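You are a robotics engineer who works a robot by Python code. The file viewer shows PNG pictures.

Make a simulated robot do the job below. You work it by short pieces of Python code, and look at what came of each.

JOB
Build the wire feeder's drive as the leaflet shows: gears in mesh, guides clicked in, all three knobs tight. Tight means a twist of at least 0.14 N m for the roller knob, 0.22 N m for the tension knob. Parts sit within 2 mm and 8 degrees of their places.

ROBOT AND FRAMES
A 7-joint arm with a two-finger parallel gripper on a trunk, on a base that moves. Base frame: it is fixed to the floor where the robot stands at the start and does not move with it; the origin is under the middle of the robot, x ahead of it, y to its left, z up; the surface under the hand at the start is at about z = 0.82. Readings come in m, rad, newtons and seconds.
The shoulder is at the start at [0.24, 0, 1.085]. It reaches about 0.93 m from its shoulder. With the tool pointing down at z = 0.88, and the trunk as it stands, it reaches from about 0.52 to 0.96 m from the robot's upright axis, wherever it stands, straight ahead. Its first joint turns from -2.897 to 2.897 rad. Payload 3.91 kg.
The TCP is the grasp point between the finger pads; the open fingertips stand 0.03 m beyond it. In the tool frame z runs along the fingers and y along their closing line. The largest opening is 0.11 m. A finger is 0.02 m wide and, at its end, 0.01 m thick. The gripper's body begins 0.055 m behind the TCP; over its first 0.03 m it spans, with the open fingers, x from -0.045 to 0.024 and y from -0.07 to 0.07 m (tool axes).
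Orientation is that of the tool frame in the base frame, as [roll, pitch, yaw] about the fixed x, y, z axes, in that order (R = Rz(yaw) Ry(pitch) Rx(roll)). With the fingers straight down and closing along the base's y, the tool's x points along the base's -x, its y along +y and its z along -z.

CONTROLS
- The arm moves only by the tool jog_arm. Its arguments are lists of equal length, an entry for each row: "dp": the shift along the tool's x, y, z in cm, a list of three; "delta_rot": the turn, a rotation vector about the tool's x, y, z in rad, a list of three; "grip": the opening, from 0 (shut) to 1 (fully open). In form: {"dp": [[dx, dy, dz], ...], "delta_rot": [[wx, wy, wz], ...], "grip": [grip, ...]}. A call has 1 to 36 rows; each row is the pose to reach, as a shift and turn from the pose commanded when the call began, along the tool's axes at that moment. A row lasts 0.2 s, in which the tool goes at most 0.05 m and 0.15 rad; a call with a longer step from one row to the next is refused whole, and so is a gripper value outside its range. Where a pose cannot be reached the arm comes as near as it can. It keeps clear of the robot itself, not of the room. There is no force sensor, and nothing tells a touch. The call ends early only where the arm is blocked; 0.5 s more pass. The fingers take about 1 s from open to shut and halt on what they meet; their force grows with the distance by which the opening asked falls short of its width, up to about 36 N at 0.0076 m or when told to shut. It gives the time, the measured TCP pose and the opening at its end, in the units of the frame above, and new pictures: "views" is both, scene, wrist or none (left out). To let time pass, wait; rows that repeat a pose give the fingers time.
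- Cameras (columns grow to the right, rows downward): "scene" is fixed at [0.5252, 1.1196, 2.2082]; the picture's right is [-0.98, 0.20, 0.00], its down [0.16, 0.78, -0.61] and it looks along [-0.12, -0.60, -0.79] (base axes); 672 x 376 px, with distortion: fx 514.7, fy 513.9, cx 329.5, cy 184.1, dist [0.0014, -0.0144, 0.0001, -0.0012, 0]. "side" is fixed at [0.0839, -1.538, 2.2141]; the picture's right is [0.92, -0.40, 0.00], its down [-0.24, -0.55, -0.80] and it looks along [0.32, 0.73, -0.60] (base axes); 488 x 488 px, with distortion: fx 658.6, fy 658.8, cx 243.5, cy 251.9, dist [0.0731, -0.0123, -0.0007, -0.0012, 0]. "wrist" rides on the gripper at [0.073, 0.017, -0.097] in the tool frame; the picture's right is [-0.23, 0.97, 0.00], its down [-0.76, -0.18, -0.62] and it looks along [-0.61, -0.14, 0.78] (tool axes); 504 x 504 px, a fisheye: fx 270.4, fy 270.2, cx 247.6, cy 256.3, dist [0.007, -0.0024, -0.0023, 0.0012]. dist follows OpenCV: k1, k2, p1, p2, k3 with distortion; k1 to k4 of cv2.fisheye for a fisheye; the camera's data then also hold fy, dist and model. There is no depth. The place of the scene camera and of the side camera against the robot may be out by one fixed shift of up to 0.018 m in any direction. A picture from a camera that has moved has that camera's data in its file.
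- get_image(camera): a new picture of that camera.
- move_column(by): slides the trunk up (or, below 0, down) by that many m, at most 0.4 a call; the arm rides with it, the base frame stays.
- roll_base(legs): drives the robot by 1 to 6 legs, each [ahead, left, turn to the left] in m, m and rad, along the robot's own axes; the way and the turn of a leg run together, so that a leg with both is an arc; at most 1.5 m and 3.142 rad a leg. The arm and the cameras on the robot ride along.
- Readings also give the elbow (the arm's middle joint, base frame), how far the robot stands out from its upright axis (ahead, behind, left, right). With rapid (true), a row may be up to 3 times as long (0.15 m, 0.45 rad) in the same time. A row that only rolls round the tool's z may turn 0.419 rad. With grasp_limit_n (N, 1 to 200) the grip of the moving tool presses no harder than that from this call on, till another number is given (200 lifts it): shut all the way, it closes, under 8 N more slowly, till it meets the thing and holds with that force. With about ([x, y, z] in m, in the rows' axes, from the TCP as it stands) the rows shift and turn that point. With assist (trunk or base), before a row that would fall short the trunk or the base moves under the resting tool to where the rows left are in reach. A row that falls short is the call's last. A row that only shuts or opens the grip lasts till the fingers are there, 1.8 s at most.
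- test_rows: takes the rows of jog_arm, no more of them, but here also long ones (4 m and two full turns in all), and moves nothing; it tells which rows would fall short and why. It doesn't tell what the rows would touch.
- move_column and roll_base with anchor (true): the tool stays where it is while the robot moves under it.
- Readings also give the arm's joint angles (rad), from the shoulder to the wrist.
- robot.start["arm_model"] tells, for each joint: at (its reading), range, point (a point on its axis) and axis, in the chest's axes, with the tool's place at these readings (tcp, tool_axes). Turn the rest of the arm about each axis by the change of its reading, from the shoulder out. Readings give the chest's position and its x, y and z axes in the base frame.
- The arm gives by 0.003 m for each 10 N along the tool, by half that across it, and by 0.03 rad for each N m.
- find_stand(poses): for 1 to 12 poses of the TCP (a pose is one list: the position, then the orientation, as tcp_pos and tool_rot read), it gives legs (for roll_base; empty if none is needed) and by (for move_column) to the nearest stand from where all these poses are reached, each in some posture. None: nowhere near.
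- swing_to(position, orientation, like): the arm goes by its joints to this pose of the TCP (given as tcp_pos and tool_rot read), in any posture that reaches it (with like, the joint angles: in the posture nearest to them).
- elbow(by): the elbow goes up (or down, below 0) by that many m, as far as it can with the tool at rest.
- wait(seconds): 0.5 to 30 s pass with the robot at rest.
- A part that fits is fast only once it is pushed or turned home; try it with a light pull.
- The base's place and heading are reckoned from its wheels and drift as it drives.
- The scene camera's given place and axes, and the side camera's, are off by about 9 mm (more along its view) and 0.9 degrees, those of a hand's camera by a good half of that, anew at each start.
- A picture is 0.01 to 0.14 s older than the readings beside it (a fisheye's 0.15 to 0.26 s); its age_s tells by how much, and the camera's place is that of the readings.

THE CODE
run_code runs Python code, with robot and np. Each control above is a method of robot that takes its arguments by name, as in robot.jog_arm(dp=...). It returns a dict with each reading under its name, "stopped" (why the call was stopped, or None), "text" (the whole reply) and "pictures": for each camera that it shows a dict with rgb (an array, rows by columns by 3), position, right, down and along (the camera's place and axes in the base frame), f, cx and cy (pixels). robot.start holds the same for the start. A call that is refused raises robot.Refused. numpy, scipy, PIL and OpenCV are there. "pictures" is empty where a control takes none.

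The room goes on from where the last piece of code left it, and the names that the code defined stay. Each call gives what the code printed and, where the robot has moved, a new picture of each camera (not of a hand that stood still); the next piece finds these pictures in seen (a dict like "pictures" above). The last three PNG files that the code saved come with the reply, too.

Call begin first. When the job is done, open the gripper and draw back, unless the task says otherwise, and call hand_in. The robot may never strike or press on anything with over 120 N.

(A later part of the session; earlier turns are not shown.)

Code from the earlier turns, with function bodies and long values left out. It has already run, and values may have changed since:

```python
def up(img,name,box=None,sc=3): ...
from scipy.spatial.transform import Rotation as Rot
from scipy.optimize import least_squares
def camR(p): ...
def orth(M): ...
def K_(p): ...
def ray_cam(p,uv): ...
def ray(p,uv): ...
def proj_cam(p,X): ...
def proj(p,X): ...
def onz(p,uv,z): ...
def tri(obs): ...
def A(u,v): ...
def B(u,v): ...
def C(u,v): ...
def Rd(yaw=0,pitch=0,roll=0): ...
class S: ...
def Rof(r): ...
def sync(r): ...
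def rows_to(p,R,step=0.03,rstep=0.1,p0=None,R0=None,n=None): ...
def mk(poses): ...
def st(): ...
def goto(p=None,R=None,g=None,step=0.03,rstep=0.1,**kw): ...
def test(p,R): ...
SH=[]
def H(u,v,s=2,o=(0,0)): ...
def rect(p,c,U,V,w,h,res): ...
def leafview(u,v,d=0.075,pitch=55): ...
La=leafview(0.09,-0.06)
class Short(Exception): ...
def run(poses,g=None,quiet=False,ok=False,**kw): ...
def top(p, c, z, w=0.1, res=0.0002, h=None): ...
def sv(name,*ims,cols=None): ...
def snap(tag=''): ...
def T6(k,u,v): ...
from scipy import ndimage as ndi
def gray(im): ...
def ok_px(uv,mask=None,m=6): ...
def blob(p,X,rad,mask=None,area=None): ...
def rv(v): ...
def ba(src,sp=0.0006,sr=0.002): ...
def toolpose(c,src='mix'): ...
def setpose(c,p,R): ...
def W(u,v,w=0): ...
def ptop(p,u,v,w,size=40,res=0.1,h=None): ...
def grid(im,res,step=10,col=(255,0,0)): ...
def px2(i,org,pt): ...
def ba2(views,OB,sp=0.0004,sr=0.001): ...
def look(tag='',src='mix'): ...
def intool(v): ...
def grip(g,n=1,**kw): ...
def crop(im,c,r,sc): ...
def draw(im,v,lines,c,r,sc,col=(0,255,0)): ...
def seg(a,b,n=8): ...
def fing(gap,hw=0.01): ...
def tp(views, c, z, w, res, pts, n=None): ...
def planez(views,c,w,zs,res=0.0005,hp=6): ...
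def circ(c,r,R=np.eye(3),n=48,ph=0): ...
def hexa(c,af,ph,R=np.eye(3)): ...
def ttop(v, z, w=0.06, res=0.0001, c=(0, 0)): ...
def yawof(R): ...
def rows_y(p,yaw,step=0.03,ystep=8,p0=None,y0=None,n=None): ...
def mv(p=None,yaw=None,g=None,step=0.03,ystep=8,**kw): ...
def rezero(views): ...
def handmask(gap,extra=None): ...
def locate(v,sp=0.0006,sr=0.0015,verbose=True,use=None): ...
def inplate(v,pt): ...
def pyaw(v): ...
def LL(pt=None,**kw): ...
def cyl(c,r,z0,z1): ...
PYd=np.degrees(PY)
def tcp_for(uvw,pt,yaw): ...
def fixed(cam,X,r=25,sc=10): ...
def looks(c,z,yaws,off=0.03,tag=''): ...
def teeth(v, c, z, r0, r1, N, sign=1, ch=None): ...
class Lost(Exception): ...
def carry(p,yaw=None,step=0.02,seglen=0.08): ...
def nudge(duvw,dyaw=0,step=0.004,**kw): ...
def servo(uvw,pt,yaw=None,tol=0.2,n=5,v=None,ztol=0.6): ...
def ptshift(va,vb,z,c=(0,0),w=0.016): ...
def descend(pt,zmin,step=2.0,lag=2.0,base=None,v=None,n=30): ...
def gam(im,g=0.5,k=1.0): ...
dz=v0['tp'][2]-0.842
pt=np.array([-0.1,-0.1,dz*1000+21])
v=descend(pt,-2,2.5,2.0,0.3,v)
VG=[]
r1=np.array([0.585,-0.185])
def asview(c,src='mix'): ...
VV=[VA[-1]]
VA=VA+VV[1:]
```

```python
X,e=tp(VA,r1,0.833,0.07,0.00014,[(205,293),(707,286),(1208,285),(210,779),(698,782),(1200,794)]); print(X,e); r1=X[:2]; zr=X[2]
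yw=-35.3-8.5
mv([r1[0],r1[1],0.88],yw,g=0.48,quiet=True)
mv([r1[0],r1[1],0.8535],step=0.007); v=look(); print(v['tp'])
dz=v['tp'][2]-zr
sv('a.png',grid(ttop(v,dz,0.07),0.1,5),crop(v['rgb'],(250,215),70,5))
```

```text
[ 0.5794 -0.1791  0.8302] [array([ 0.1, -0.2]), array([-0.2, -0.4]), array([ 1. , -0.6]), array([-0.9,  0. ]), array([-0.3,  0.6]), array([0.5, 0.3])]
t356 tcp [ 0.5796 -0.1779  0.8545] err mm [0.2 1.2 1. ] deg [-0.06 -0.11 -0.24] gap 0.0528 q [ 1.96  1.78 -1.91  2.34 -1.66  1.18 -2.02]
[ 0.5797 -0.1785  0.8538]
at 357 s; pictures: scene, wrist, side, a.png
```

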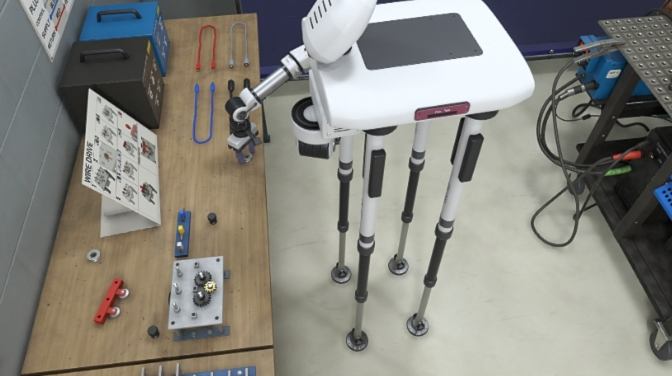

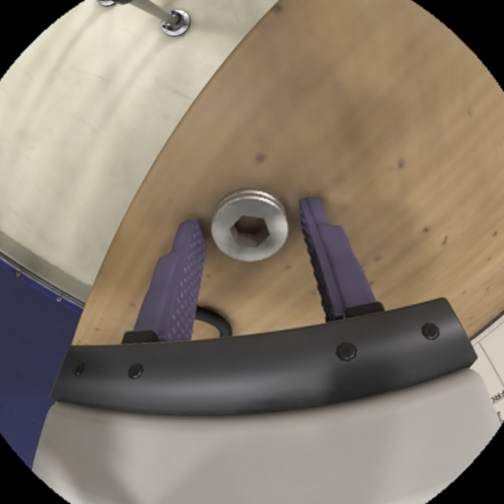

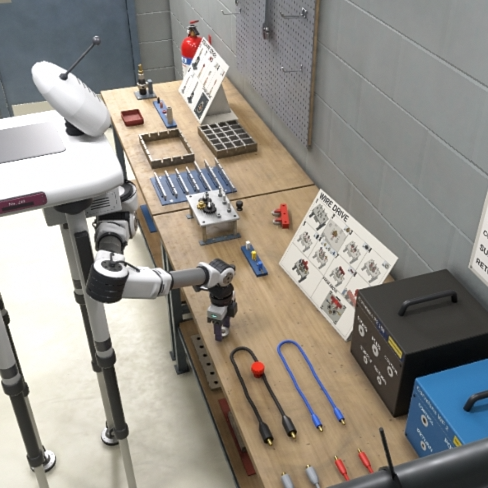

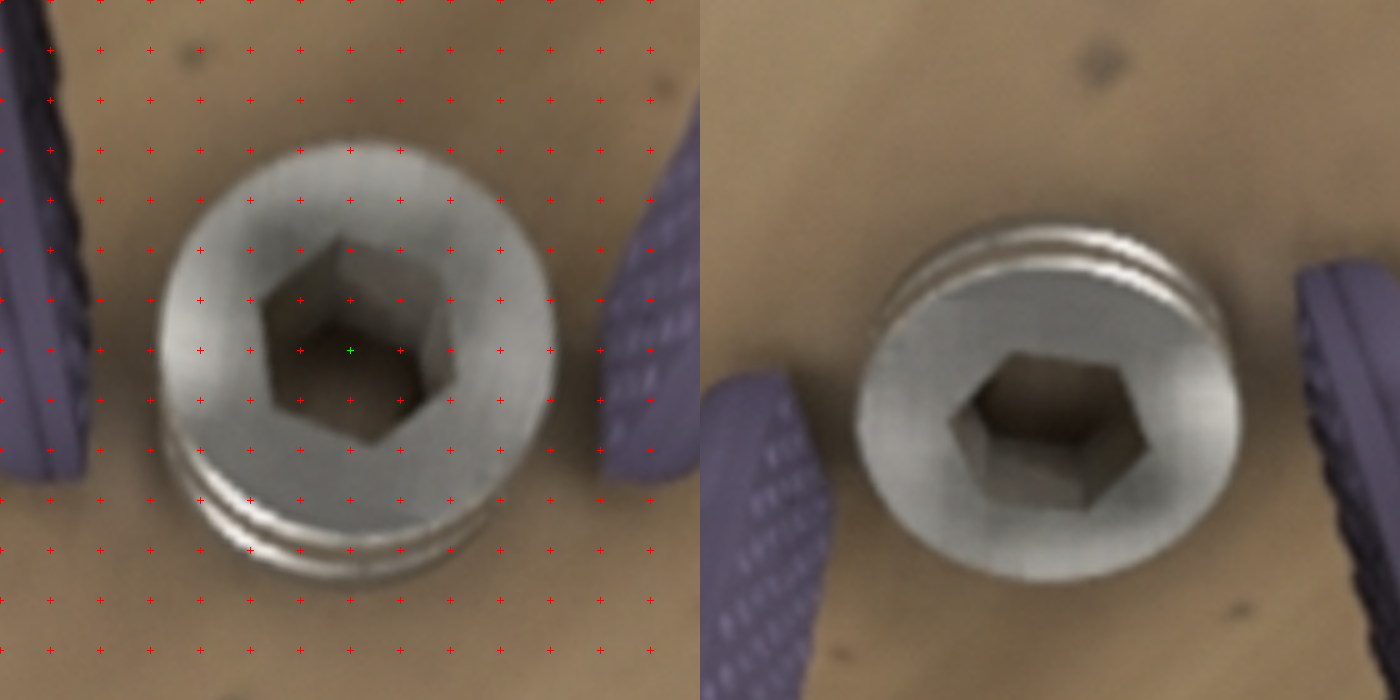

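```python
mv(S.p+S.R@np.array([-0.001,-0.0008,0.002])); grip(0.39,quiet=True); grip(0.0); v0=look(); print(v0['tp'])
carry(S.p+[0,0,0.02],step=0.005); v1=look()
dz=v0['tp'][2]-zr; print(dz)
sv('a.png',grid(ttop(v0,dz,0.056,0.00008),0.08,5),grid(ttop(v1,dz,0.056,0.00008),0.08,5))
```

```text
t357 tcp [ 0.5797 -0.18    0.8502] err mm [ 0.1  0.4 -1.3] deg [-0.06 -0.11 -0.24] gap 0.0528 q [ 1.96  1.77 -1.92  2.33 -1.66  1.18 -2.03]
t359 tcp [ 0.5797 -0.1803  0.8505] err mm [ 0.1  0.1 -1. ] deg [-0.06 -0.11 -0.24] gap 0.0388 q [ 1.96  1.78 -1.92  2.33 -1.66  1.18 -2.03]
[ 0.5796 -0.1806  0.8507]
t361 tcp [ 0.5809 -0.1803  0.8723] err mm [1.3 0.1 0.8] deg [-0.06 -0.11 -0.24] gap 0.0388 q [ 1.98  1.79 -1.86  2.34 -1.61  1.21 -2.04]
0.020556282598987452
at 361 s; pictures: scene, wrist, side, a.png
```

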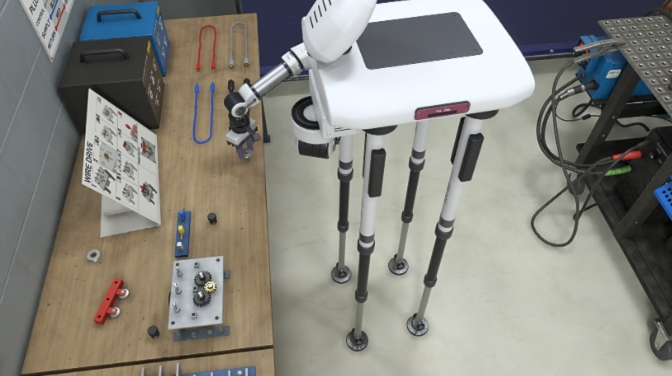

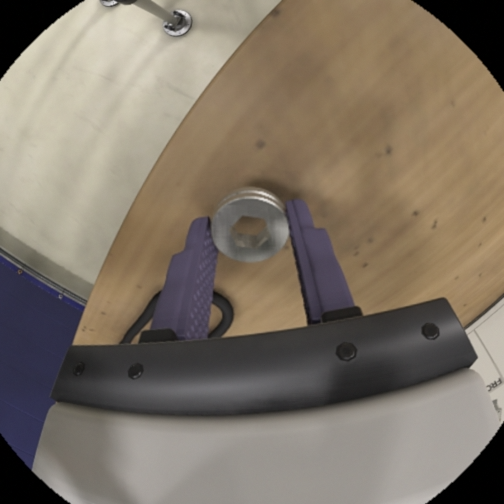

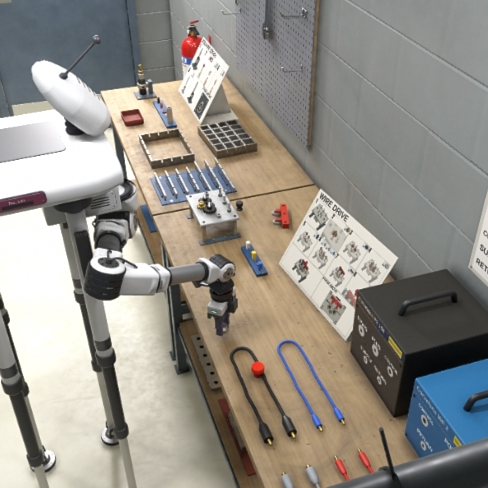

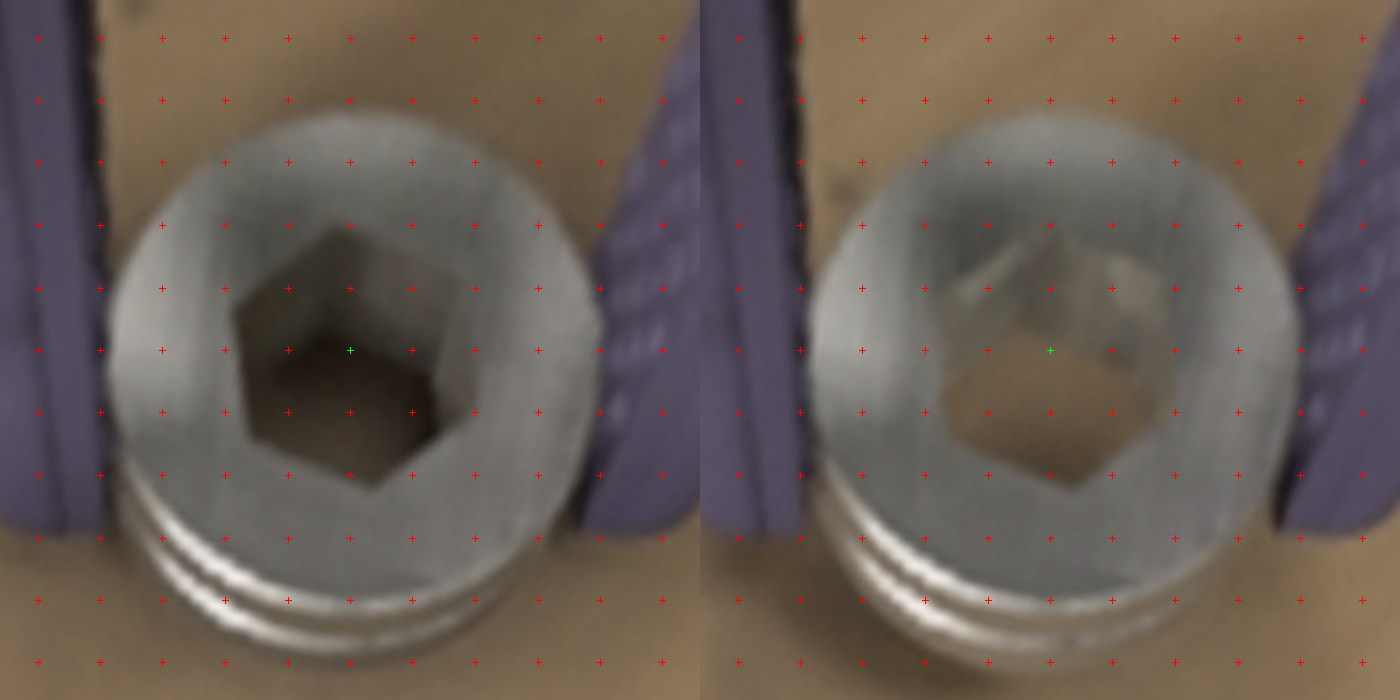

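```python
zs=np.arange(0.815,0.826,0.001); sc_=planez(VA,[0.64,-0.14],0.07,zs); print(np.c_[zs,sc_.mean(1)])
def hexfit(v,c,z,af,ph,frame='tool',sign=1):
    pass
def edgefit(v,pts_fn,x0,sign=None,half=0.0008,iters=3,mask=None,ch=None):
    # pts_fn(x)->(P,Nrm): 3D points and in-plane normals; finds the strongest edge along each normal
    x=np.array(x0,float); G=gray(v['rgb']) if ch is None else ch(v['rgb']); ts=np.linspace(-half,half,33)
    for it in range(iters):
        P,Nn=pts_fn(x); Q=P[:,None]+ts[None,:,None]*Nn[:,None]
        uv=proj(v,Q.reshape(-1,3)).reshape(len(P),-1,2)
        g=ndi.map_coordinates(G,[uv[...,1],uv[...,0]],order=3,mode='nearest')
        d=ndi.gaussian_filter1d(g,2.0,axis=1,order=1,mode='nearest'); d=np.abs(d) if sign is None else d*sign
        k=d[:,2:-2].argmax(1)+2; w=d[np.arange(len(P)),k]; good=(k>2)&(k<30)&(w>0.25*np.median(w))
        if mask is not None: good&=ok_px(uv[:,16],mask,2)
        U=uv[np.arange(len(P)),k]; T=uv[:,20]-uv[:,12]
        def f(x):
            P2,N2=pts_fn(x); a=proj(v,P2); tt=np.cross(N2,[0,0,1.]); b=proj(v,P2+tt*1e-4)-a; b/=np.linalg.norm(b,axis=1)[:,None]
            return ((U-a)[:,0]*b[:,1]-(U-a)[:,1]*b[:,0])[good]
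        s=least_squares(f,x,loss='soft_l1',f_scale=0.15,x_scale=1e-3); x=s.x
    return x,np.median(np.abs(s.fun)),good.sum()
def hexpts(z):
    def fn(x):
        P=[];Nn=[]
        for k in range(6):
            a=x[3]+np.pi/6+k*np.pi/3; n=np.array([np.cos(a),np.sin(a),0]); t=np.array([-n[1],n[0],0])
            for s in np.linspace(-0.2,0.2,7): P.append([x[0],x[1],z]+n*x[2]/2+t*s*x[2]); Nn.append(n)
        return np.array(P),np.array(Nn)
    return fn
def circpts(z,a0=0,a1=360):
    a=np.radians(np.linspace(a0,a1,60,endpoint=False)); Nn=np.c_[np.cos(a),np.sin(a),0*a]
    return lambda x:(np.array([x[0],x[1],z])+Nn*x[2],Nn)
for v in VA:
    x,e,n=edgefit(v,hexpts(zr),[r1[0],r1[1],0.0186,np.radians(24.7)],sign=1); print(x[:3]*1000,np.degrees(x[3]),e,n)
x,e,n=edgefit(intool(v0),hexpts(dz),[0.0006,-0.0004,0.0186,np.radians(-8)],sign=1); print(x[:3]*1000,np.degrees(x[3]),e,n)
```

```text
[[0.815  0.5458]
 [0.816  0.6042]
 [0.817  0.6434]
 [0.818  0.656 ]
 [0.819  0.6388]
 [0.82   0.5965]
 [0.821  0.532 ]
 [0.822  0.4576]
 [0.823  0.3782]
 [0.824  0.3025]
 [0.825  0.2325]
 [0.826  0.1724]]
[ 579.6691 -179.2878   18.6322] 23.765884305880867 0.09109309594486828 42
[ 579.3037 -179.4293   18.3405] 25.06283176023688 0.08941108913185926 36
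[ 579.1797 -178.2918   18.4002] 23.47226838318511 0.1374876033364729 42
[ 579.5659 -179.7619   17.9022] 24.32828210456334 0.12428357697453693 42
[ 579.7338 -178.71     18.3408] 23.83593830025667 0.07442957520356468 42
[ 578.9782 -178.7687   18.3818] 24.0257798332799 0.08500448489768772 42
[ 0.5797 -0.4011 18.5512] -7.302532741227141 0.1854620000237732 40
at 361 s; pictures: none, as the robot has not moved
```

```python
pt=np.array([0.5,-0.3,32.7]); S.held=[cyl((0,0),0.0215,0.02,0.034)]
carry([0.64,-0.12,0.885],-30)
carry([0.665,0.0,0.90],PYd+1.2)
carry([0.655,0.19,0.90])
carry([0.66,0.21,1.0],step=0.012,seglen=0.04)
carry(tcp_for((-18,30,52),pt,PYd+1.2)); v=LL(pt)
nudge(np.array([-18,30,41])-inplate(v,pt)); v=LL(pt)
nudge(np.array([-18,30,28])-inplate(v,pt)); v=servo((-18,30,26),pt,1.2,tol=0.45,n=3,ztol=1.2)
sv('a.png',crop(v['rgb'],(250,220),120,3),grid(gam(ttop(v,dz,0.072),0.8,1.2),0.1,5))
```

```text
t364 tcp [ 0.64   -0.1185  0.8847] err mm [ 0.   1.5 -0.3] deg [-0.14 -0.05  0.17] gap 0.0388 q [ 1.74  1.79 -1.82  2.34 -1.58  1.24 -2.05]
t366 tcp [0.6644 0.0023 0.9002] err mm [-0.6  2.3  0.2] deg [-0.22 -0.16 -0.09] gap 0.0388 q [ 1.44  1.78 -1.76  2.43 -1.58  1.29 -2.1 ]
t370 tcp [0.6547 0.191  0.9005] err mm [-0.3  1.   0.5] deg [-0.27 -0.04 -0.2 ] gap 0.0388 q [ 0.83  1.73 -1.75  2.43 -1.6   1.34 -1.49]
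t373 tcp [0.6603 0.2092 0.9992] err mm [ 0.3 -0.8 -0.8] deg [-0.16 -0.11 -0.14] gap 0.0388 q [ 0.82  1.84 -1.44  2.38 -1.3   1.46 -1.52]
t377 tcp [0.7463 0.4043 0.9928] err mm [ 0.1  1.8 -1.4] deg [-0.38 -0.09 -0.15] gap 0.0388 q [ 0.21  1.82 -1.61  1.79 -1.34  1.48 -1.52]
  loc [0, 1, 3, 4, 6] res px 0.15 true-cmd [ 0.21  0.21 -2.54] [-0.21 -0.04 -0.24]
  part at [-17.78  30.11  49.46] yaw 0.96 tilt [ 0.04 -0.21]
  loc [0, 1, 3, 4, 6] res px 0.07 true-cmd [ 0.55  0.18 -1.22] [-0.16 -0.08 -0.23]
  part at [-17.64  30.03  42.32] yaw 0.97 tilt [ 0.08 -0.16]
  loc [0, 1, 3, 6] res px 0.09 true-cmd [ 0.59  1.32 -1.29] [-0.2  -0.06 -0.24]
  part at [-18.05  31.11  27.93] yaw 0.96 tilt [ 0.06 -0.2 ]
  loc [0, 1, 3, 6] res px 0.08 true-cmd [ 0.55  1.48 -1.09] [-0.21 -0.04  0.02]
  part at [-18.06  30.15  26.19] yaw 1.46 tilt [ 0.04 -0.21]
at 381 s; pictures: scene, wrist, side, a.png
```

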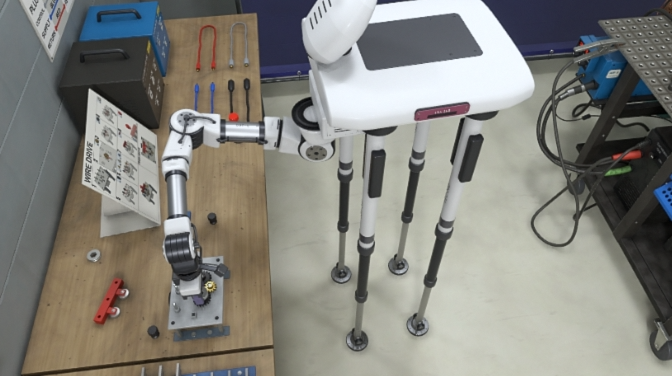

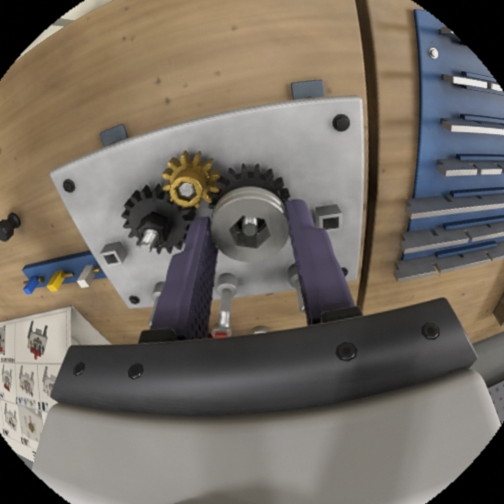

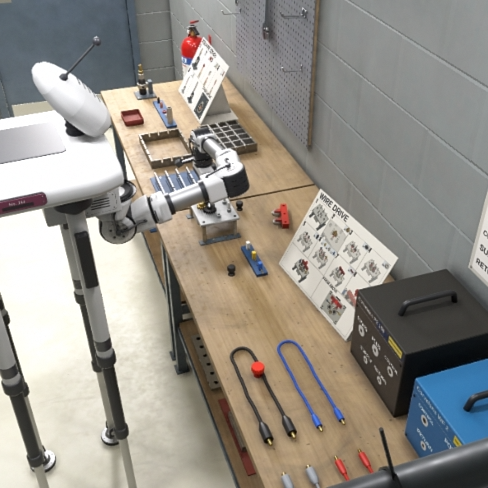

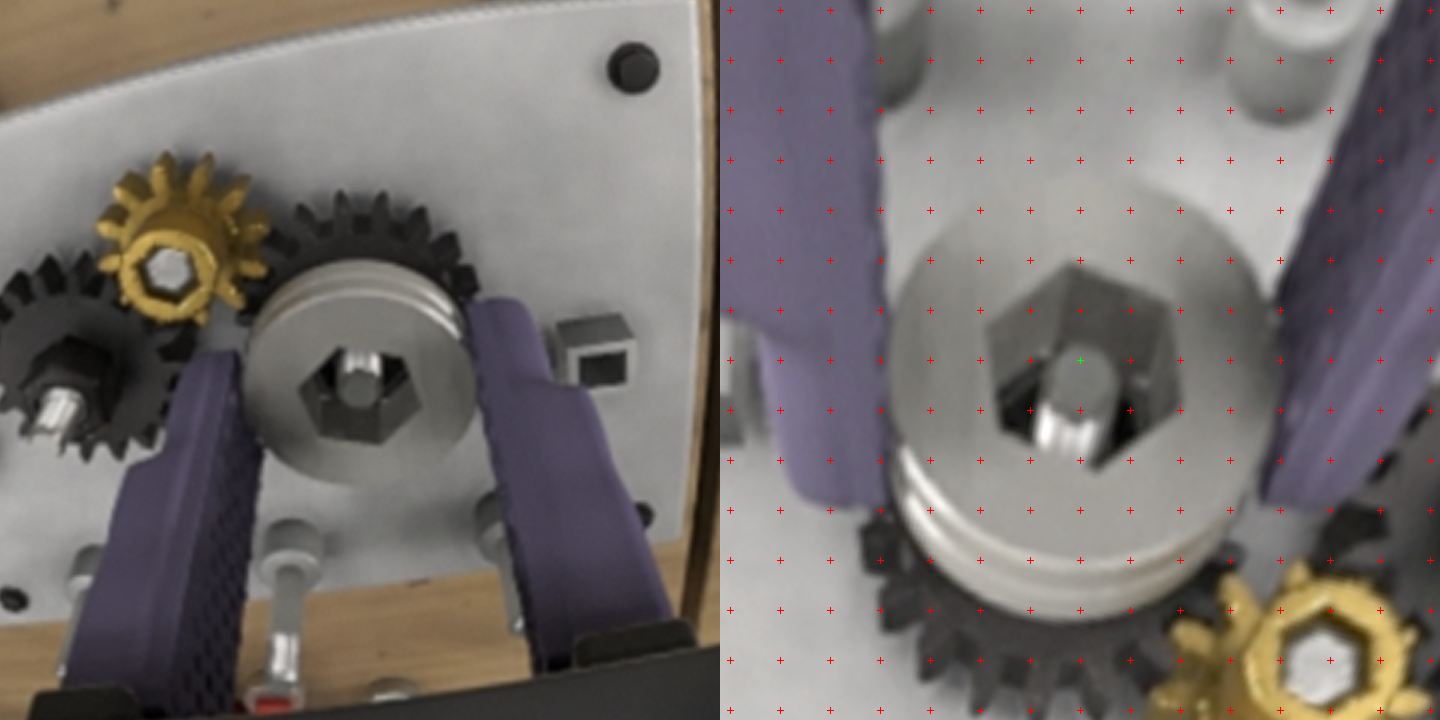

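```python
v=descend(pt,8,1.5,2.2,-1.0,v)
sv('a.png',crop(v['rgb'],(250,220),120,3),grid(gam(ttop(v,dz,0.072),0.8,1.2),0.1,5))
```

```text
loc [0, 1, 3, 6] res px 0.11 true-cmd [ 0.43  0.44 -1.47] [-0.16 -0.02  0.04]
  part at [-18.11  29.13  24.32] yaw 1.47 tilt [ 0.02 -0.16]
  loc [0, 1, 3, 6] res px 0.1 true-cmd [ 0.45  0.41 -1.23] [-0.13 -0.06  0.04]
  part at [-18.07  29.12  23.06] yaw 1.47 tilt [ 0.06 -0.13]
  loc [0, 1, 3, 6] res px 0.12 true-cmd [ 0.68  0.56 -0.8 ] [-0.12 -0.11  0.01]
  part at [-17.82  29.3   21.98] yaw 1.45 tilt [ 0.11 -0.12]
  loc [0, 1, 3, 6] res px 0.14 true-cmd [ 0.75  0.65 -0.99] [-0.13 -0.08  0.04]
  part at [-17.78  29.38  20.3 ] yaw 1.48 tilt [ 0.08 -0.13]
  loc [0, 1, 3, 6] res px 0.1 true-cmd [ 0.83  0.71 -0.85] [-0.14 -0.05  0.04]
  part at [-17.72  29.44  18.94] yaw 1.48 tilt [ 0.05 -0.14]
  loc [0, 1, 3, 6] res px 0.1 true-cmd [ 0.83  0.74 -0.72] [-0.17 -0.05  0.03]
  part at [-17.71  29.46  17.57] yaw 1.47 tilt [ 0.05 -0.17]
  loc [0, 1, 3, 6] res px 0.13 true-cmd [ 0.45  0.92 -0.38] [-0.   -0.21 -0.01]
  part at [-18.03  29.71  16.41] yaw 1.43 tilt [ 0.21 -0.  ]
  loc [0, 1, 3, 6] res px 0.09 true-cmd [ 0.68  0.62 -0.84] [-0.03 -0.19  0.02]
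  part at [-17.79  29.4   14.45] yaw 1.45 tilt [ 0.19 -0.03]
  loc [0, 1, 3, 6] res px 0.06 true-cmd [ 0.78  0.83 -0.93] [-0.27 -0.07  0.01]
  part at [-17.76  29.49  12.86] yaw 1.45 tilt [ 0.07 -0.27]
  loc [0, 1, 3, 6] res px 0.1 true-cmd [ 0.74  0.77 -0.65] [-0.19 -0.09  0.04]
  part at [-17.79  29.47  11.64] yaw 1.48 tilt [ 0.09 -0.19]
  loc [0, 1, 3, 6] res px 0.11 true-cmd [ 0.81  0.77 -0.06] [-0.13 -0.11  0.01]
  part at [-17.7   29.51  10.73] yaw 1.45 tilt [ 0.11 -0.13]
  loc [0, 1, 3, 6] res px 0.11 true-cmd [0.81 0.77 1.42] [-0.12 -0.12  0.01]
  part at [-17.71  29.52  10.7 ] yaw 1.44 tilt [ 0.12 -0.12]
  blocked
at 393 s; pictures: scene, wrist, side, a.png
```

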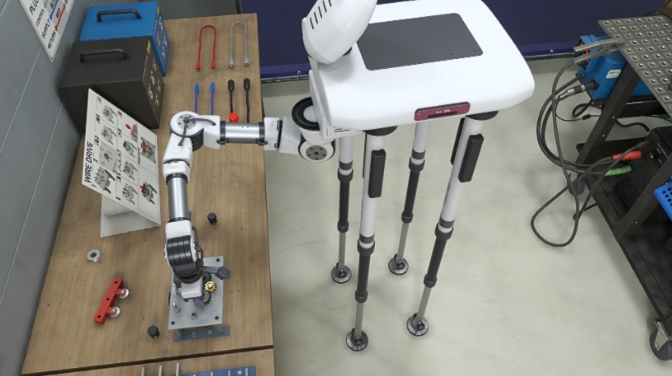

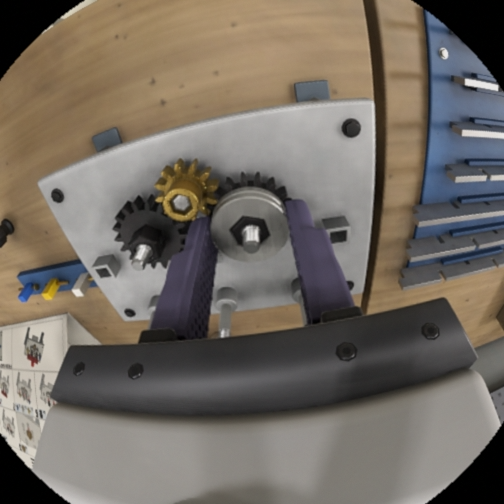

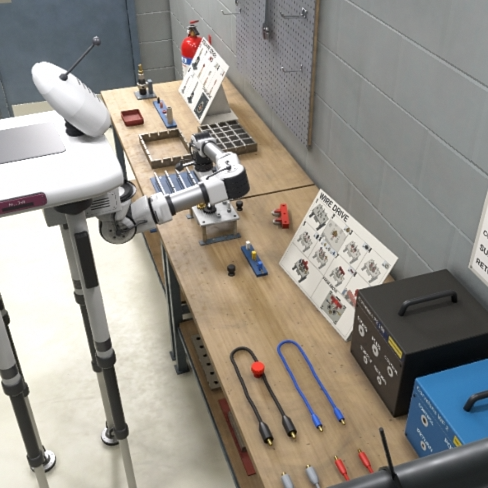

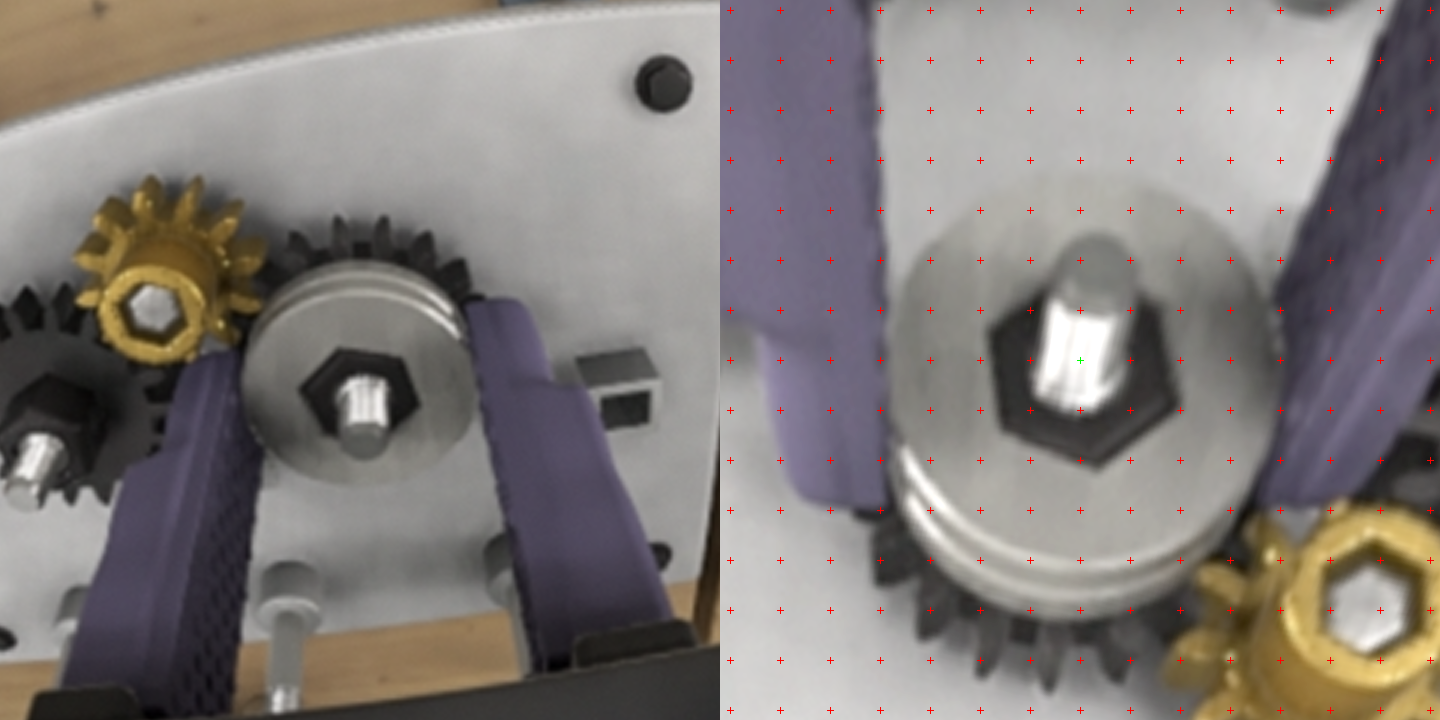

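```python
nudge((0,0,2.3)); grip(0.40,quiet=True); nudge((0,0,50),step=0.01); S.held=None
mv([0.80,0.40,1.04],0,g=1.0,quiet=True)
goto([0.97,0.32,1.02],Rd(0,15)); f1=look()
goto([0.97,0.24,1.02],Rd(-20,15)); f2=look()
up(f1['rgb'],'a.png',None,2); up(f2['rgb'],'b.png',None,2)
```

```text
t398 tcp [0.9703 0.3212 1.0191] err mm [ 0.3  1.2 -0.9] deg [-0.09  0.22  0.24] gap 0.11 q [ 0.26  1.81 -1.66  1.32 -1.54  1.42 -2.08]
t400 tcp [0.9691 0.2412 1.0205] err mm [-0.9  1.2  0.5] deg [ 0.13 -0.06 -0.05] gap 0.11 q [ 0.41  1.84 -1.67  1.42 -1.54  1.46 -1.78]
at 401 s; pictures: scene, wrist, side, a.png, b.png
```

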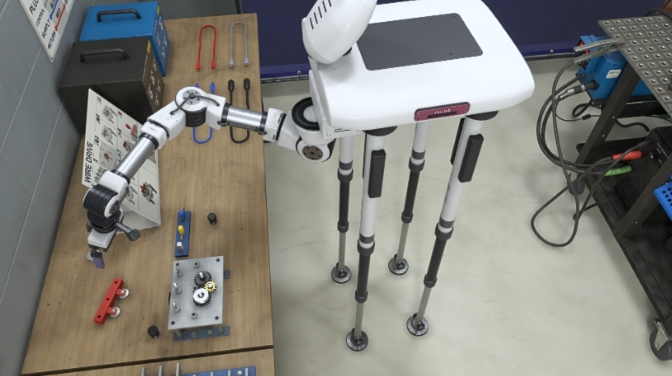

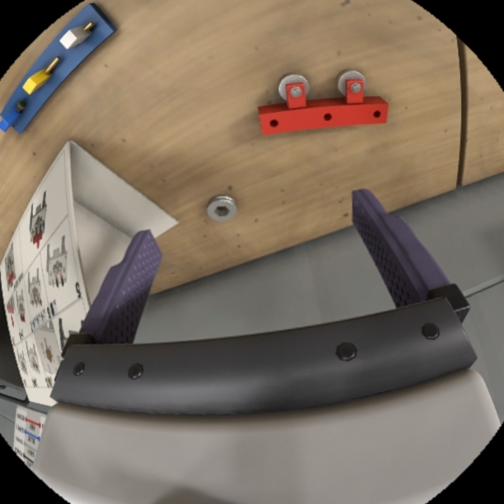

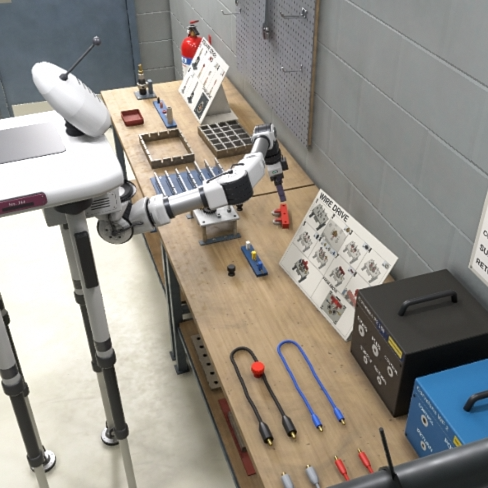

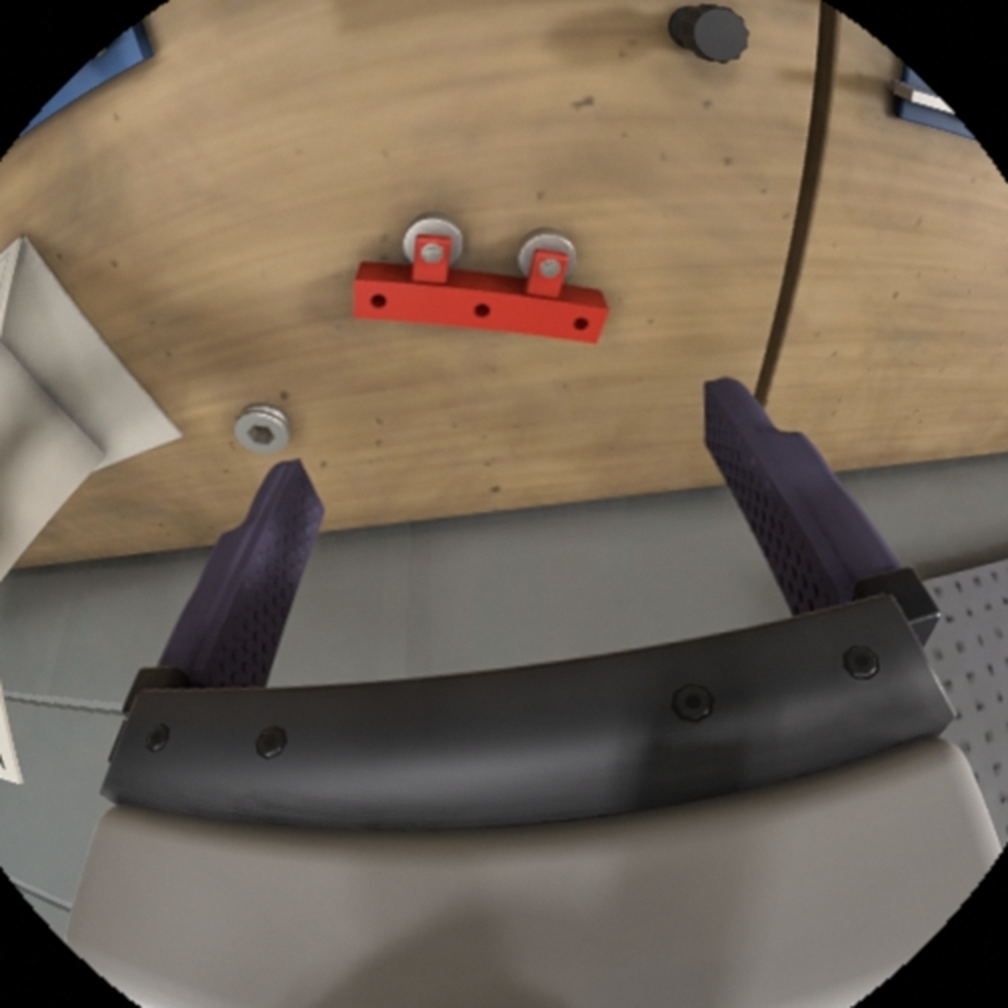

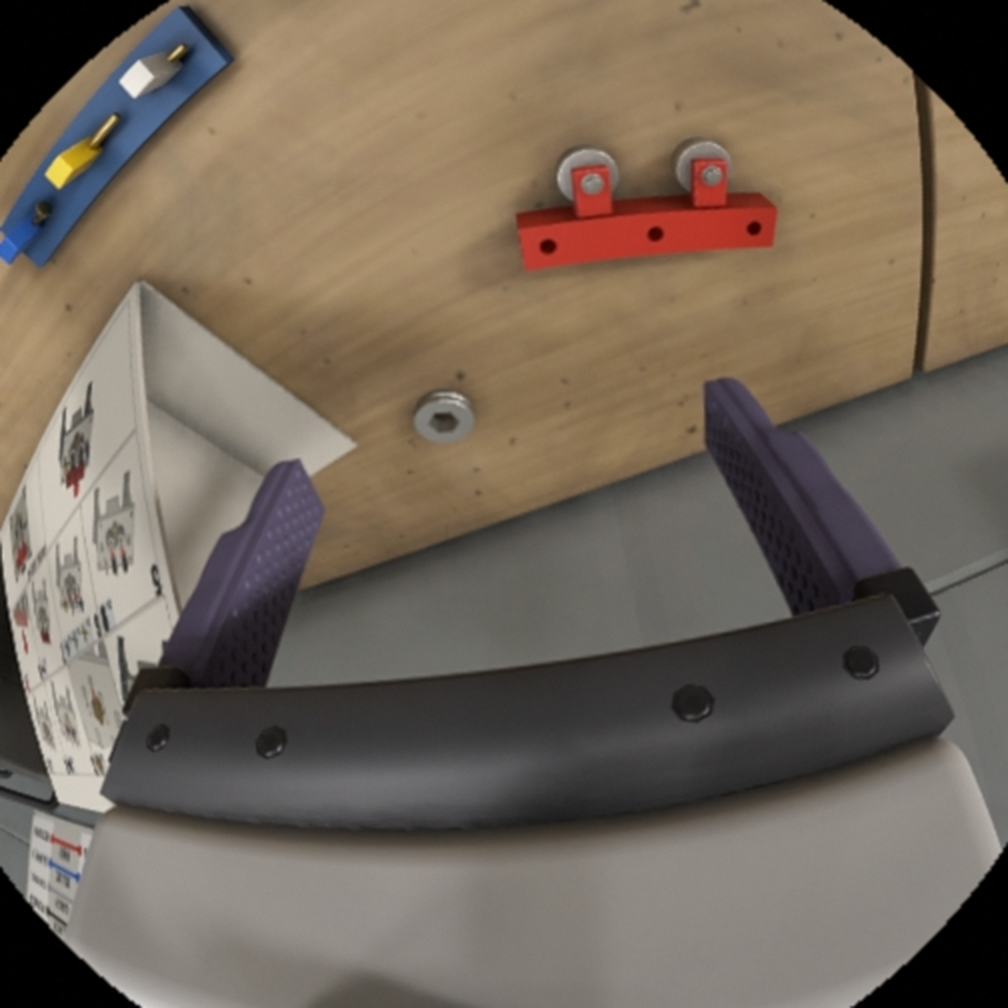

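```python
print('roller2',onz(f1,H(261,433),0.832),onz(f2,H(444,421),0.832))
print('stand front',onz(f1,H(24,237),0.821),onz(f2,H(143,283),0.821))
print('stand back',onz(f1,H(181,436),0.821),onz(f2,H(356,445),0.821))
print('leaf top',tri([(f1,H(21,782)),(f2,H(103,813))]), tri([(f1,H(21,782)),(asview(La),H(0,0))])[0] if False else '')
print('wall',onz(f1,[H(50,567),H(500,512),H(900,465)],0.821))
print('arm holes',tri([(f1,H(378,301)),(f2,H(548,246))]),tri([(f1,H(581,324)),(f2,H(754,228))]))
print('knob2',onz(f1,H(720,33),0.855))
for P in ([1.085,0.165,0.853],):
    for pitch in (0,):
        e=Rot.from_matrix(Rd(-30,pitch)).as_euler('xyz').tolist()
        print(robot.find_stand(poses=[P+e])['text'])
```

```text
roller2 [[1.085  0.1404 0.832 ]] [[1.0849 0.1401 0.832 ]]
stand front [[0.8862 0.0613 0.821 ]] [[0.8878 0.0601 0.821 ]]
stand back [[1.0756 0.068  0.821 ]] [[1.0748 0.0684 0.821 ]]
leaf top (array([0.8591, 0.3588, 1.09  ]), [array([ 881.8, -500. ]), array([ 881. , -672.6])]) 
wall [[ 1.1952 -0.2634  0.821 ]
 [ 1.2361  0.2786  0.821 ]
 [ 1.2687  0.6741  0.821 ]]
arm holes (array([1.0066, 0.2588, 0.8427]), [array([-0.2, -0.3]), array([0.2, 0.3])]) (array([1.0481, 0.3606, 0.8421]), [array([-0.2, -0.4]), array([0.3, 0.4])])
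knob2 [[0.8963 0.4357 0.855 ]]
legs: [[0.075, 0.075, 0.0]]
by: 0.0
at 401 s; pictures: scene, wrist, side
```

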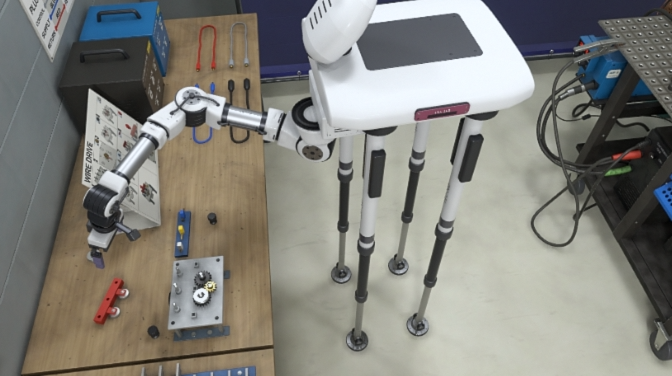

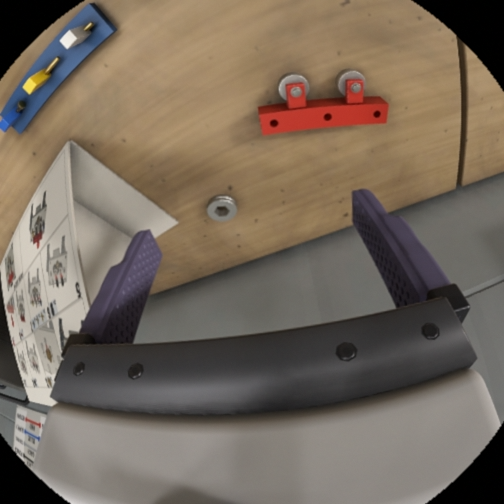

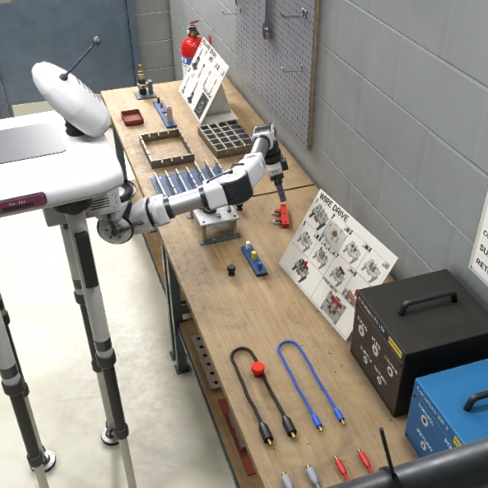

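```python
r2=np.array([1.085,0.1403]); Rt=Rd(-60,20)
def tipto(P,R): return np.array(P)-R[:,2]*0.03
goto([0.99,0.26,0.98],Rt,g=0.5)
print(test(tipto([r2[0],r2[1],0.825],Rt),Rt))
goto(tipto([r2[0]-0.015,r2[1]+0.025,0.885],Rt),Rt,step=0.02); g1=look()
print(S.r['elbow'],S.r['chest position'])
sv('a.png',grid(top(g1,r2,0.832,0.07,0.00012),0.12,5),fixed('scene',[1.0,0.12,1.0],60,5),fixed('side',[1.0,0.12,1.0],60,5))
```

```text
t403 tcp [0.9897 0.2603 0.9805] err mm [-0.3  0.3  0.5] deg [ 0.05 -0.07 -0.05] gap 0.0555 q [ 0.18  1.8  -1.82  1.16 -1.58  1.59 -1.14]
every row is in reach
t404 tcp [1.0653 0.1728 0.9119] err mm [ 0.4 -1.4 -1.3] deg [0.11 0.16 0.12] gap 0.0555 q [ 0.17  1.66 -1.88  0.83 -1.64  1.45 -1.42]
[0.722, 0.054, 1.156] [0.2615, 0.0816, 1.1343]
at 405 s; pictures: scene, wrist, side, a.png
```

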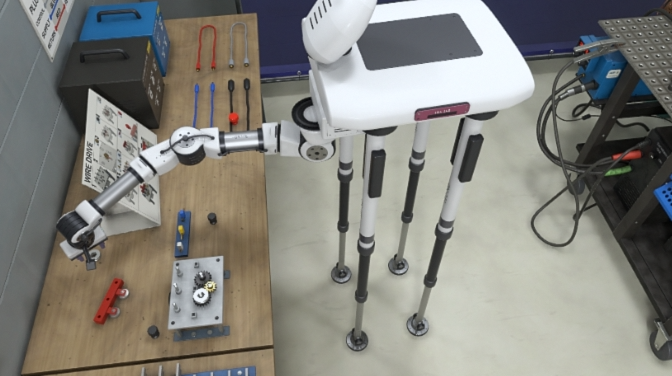

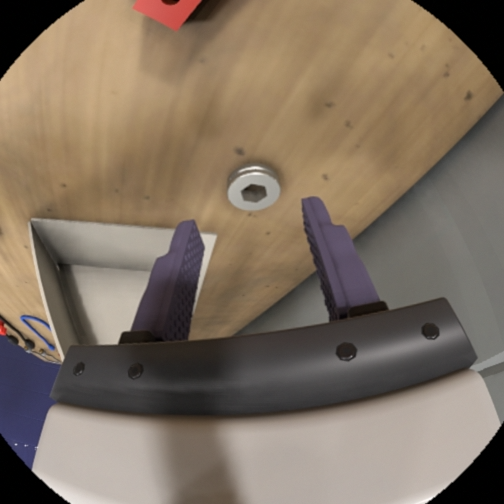

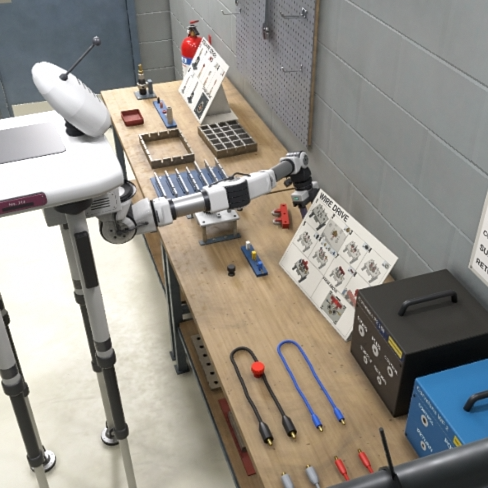

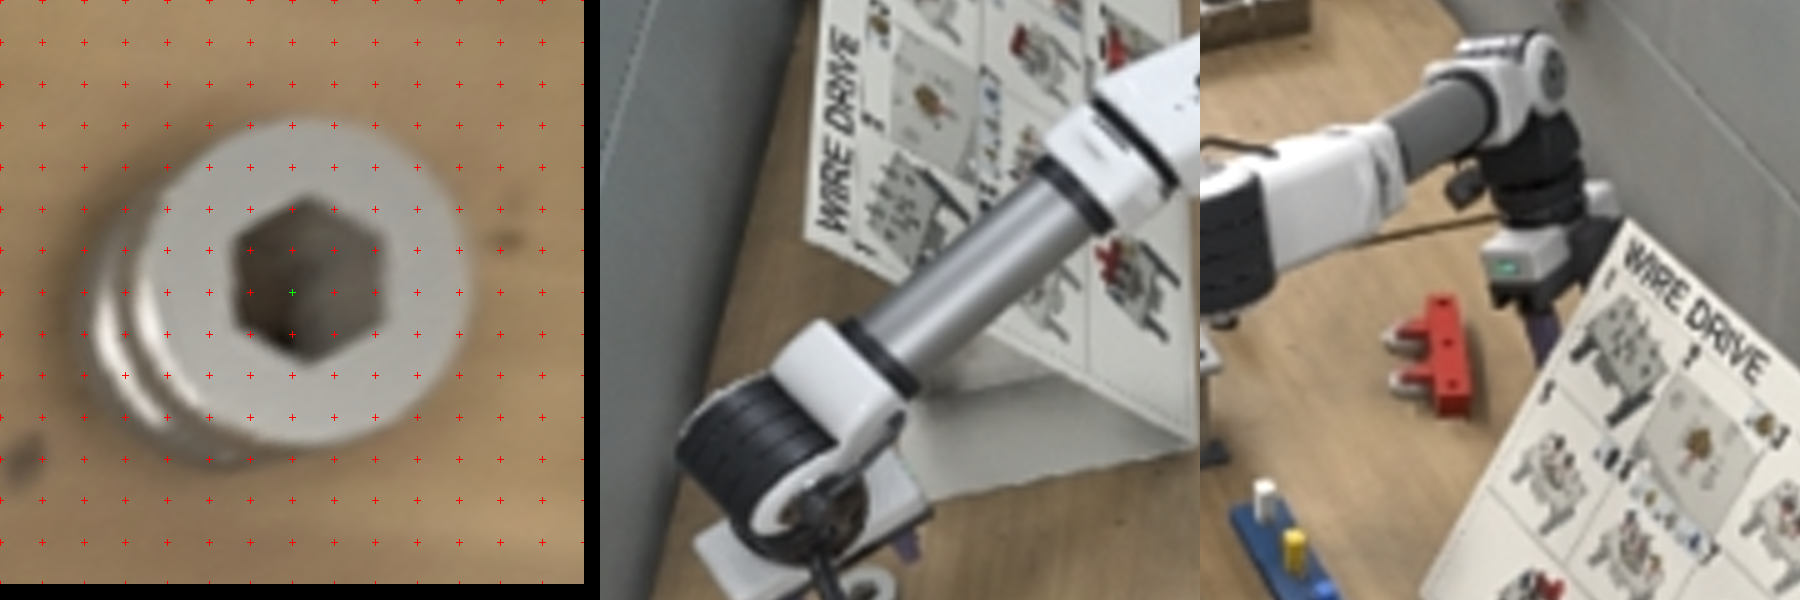

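```python
goto(tipto([r2[0],r2[1],0.85],Rt),Rt,step=0.012); g2=look()
obs=[]
for v in (f1,f2,g1,g2):
    x,e,n=edgefit(v,hexpts(0.832),[1.0862,0.1386,0.0184,0],sign=1,half=0.002); x,e,n=edgefit(v,hexpts(0.832),x,sign=1); print(x[:3]*1000,np.degrees(x[3]),e,n)
    obs.append((v,proj(v,[x[0],x[1],0.832])[0]))
X,e=tri(obs); print(X,e)
print(np.c_[zs,planez([f1,f2,g1,g2],[1.13,0.19],0.08,zs).mean(1)])
sv('a.png',*[grid(top(v,X,X[2],0.06,0.00015),0.15,5) for v in (f1,f2,g1,g2)])
```

```text
t406 tcp [1.0784 0.1495 0.8792] err mm [-1.5  0.3  1. ] deg [0.11 0.16 0.12] gap 0.0555 q [ 0.16  1.6  -1.9   0.73 -1.66  1.39 -1.49]
[1086.2425  139.1447   17.9159] -0.715908228933379 0.09981365611662811 42
[1085.5621  139.0793   17.8099] -0.18020623653957912 0.06984713249043598 42
[1086.3433  138.2912   18.1086] -0.08817564604830314 0.10685372839046842 42
[1087.1697  138.2465   18.3013] -0.4987359172350086 0.07982147435858514 42
[1.0866 0.1385 0.8317] [array([-0.2,  0.1]), array([0.1, 0.5]), array([ 0.4, -0.4]), array([-0.9, -0.8])]
[[0.815  0.6503]
 [0.816  0.6737]
 [0.817  0.6912]
 [0.818  0.7016]
 [0.819  0.704 ]
 [0.82   0.6979]
 [0.821  0.6838]
 [0.822  0.6626]
 [0.823  0.6361]
 [0.824  0.6062]
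 [0.825  0.5741]
 [0.826  0.5404]]
at 407 s; pictures: scene, wrist, side, a.png
```

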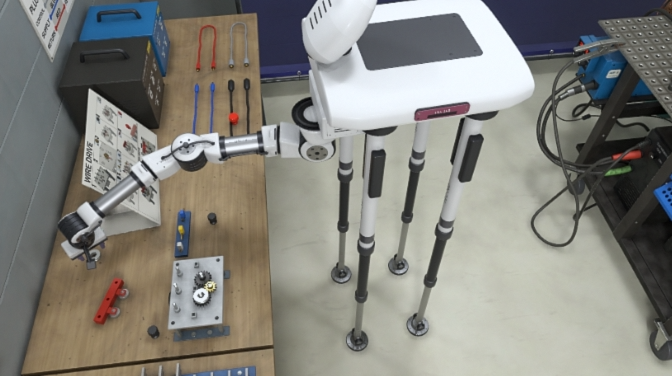

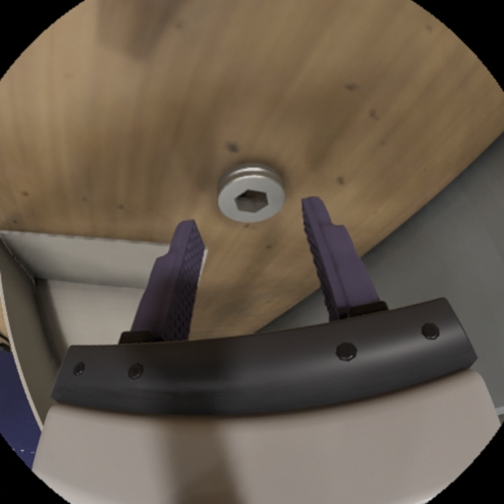

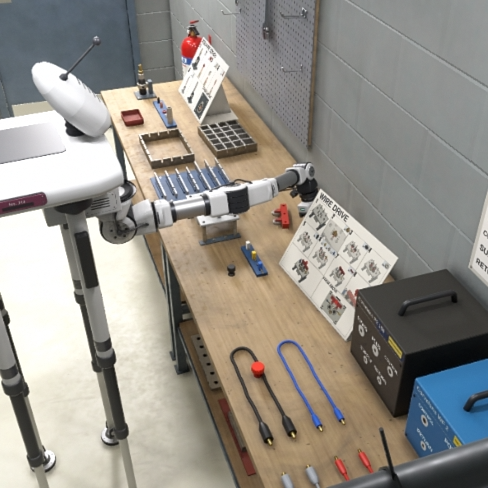

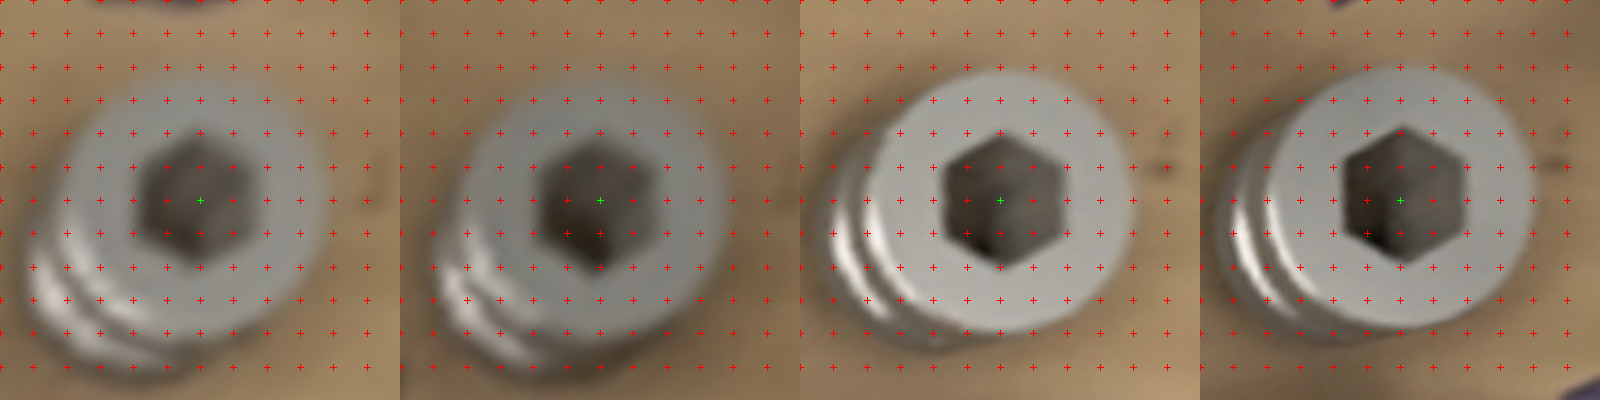

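```python
r2=np.array([1.0868,0.1385])
goto(tipto([r2[0],r2[1],0.8245],Rt),Rt,step=0.006); g3=look(); print(g3['tp']+g3['tR'][:,2]*0.03)
e=np.array([r2[0],r2[1],0.8238])-(g3['tp']+g3['tR'][:,2]*0.03); goto(S.p+e)
grip(0.39,quiet=True); grip(0.0); v0=look(); zpick=S.p[2]; zpick_true=v0['tp'][2]
goto(S.p+[-0.003,0.005,0.012],step=0.004); v1=look()
sv('a.png',*[crop(v['rgb'],(250,215),60,4) for v in (g3,v0,v1)])
```

```text
t408 tcp [1.0824 0.1469 0.8523] err mm [ 0.7 -0.5 -0.4] deg [ 0.12 -0.09  0.09] gap 0.0555 q [ 0.13  1.55 -1.91  0.67 -1.67  1.35 -1.51]
[1.0876 0.1381 0.8241]
t409 tcp [1.0821 0.1472 0.8541] err mm [ 1.2 -0.6  1.7] deg [ 0.1  -0.04  0.07] gap 0.0555 q [ 0.14  1.55 -1.91  0.68 -1.67  1.36 -1.51]
t411 tcp [1.0822 0.1472 0.8539] err mm [ 1.3 -0.6  1.5] deg [ 0.12 -0.09  0.2 ] gap 0.0387 q [ 0.14  1.55 -1.91  0.67 -1.67  1.36 -1.51]
t412 tcp [1.0779 0.1529 0.8645] err mm [0.  0.1 0.1] deg [ 0.05 -0.07  0.01] gap 0.0387 q [ 0.15  1.58 -1.91  0.72 -1.67  1.38 -1.48]
at 413 s; pictures: scene, wrist, side, a.png
```

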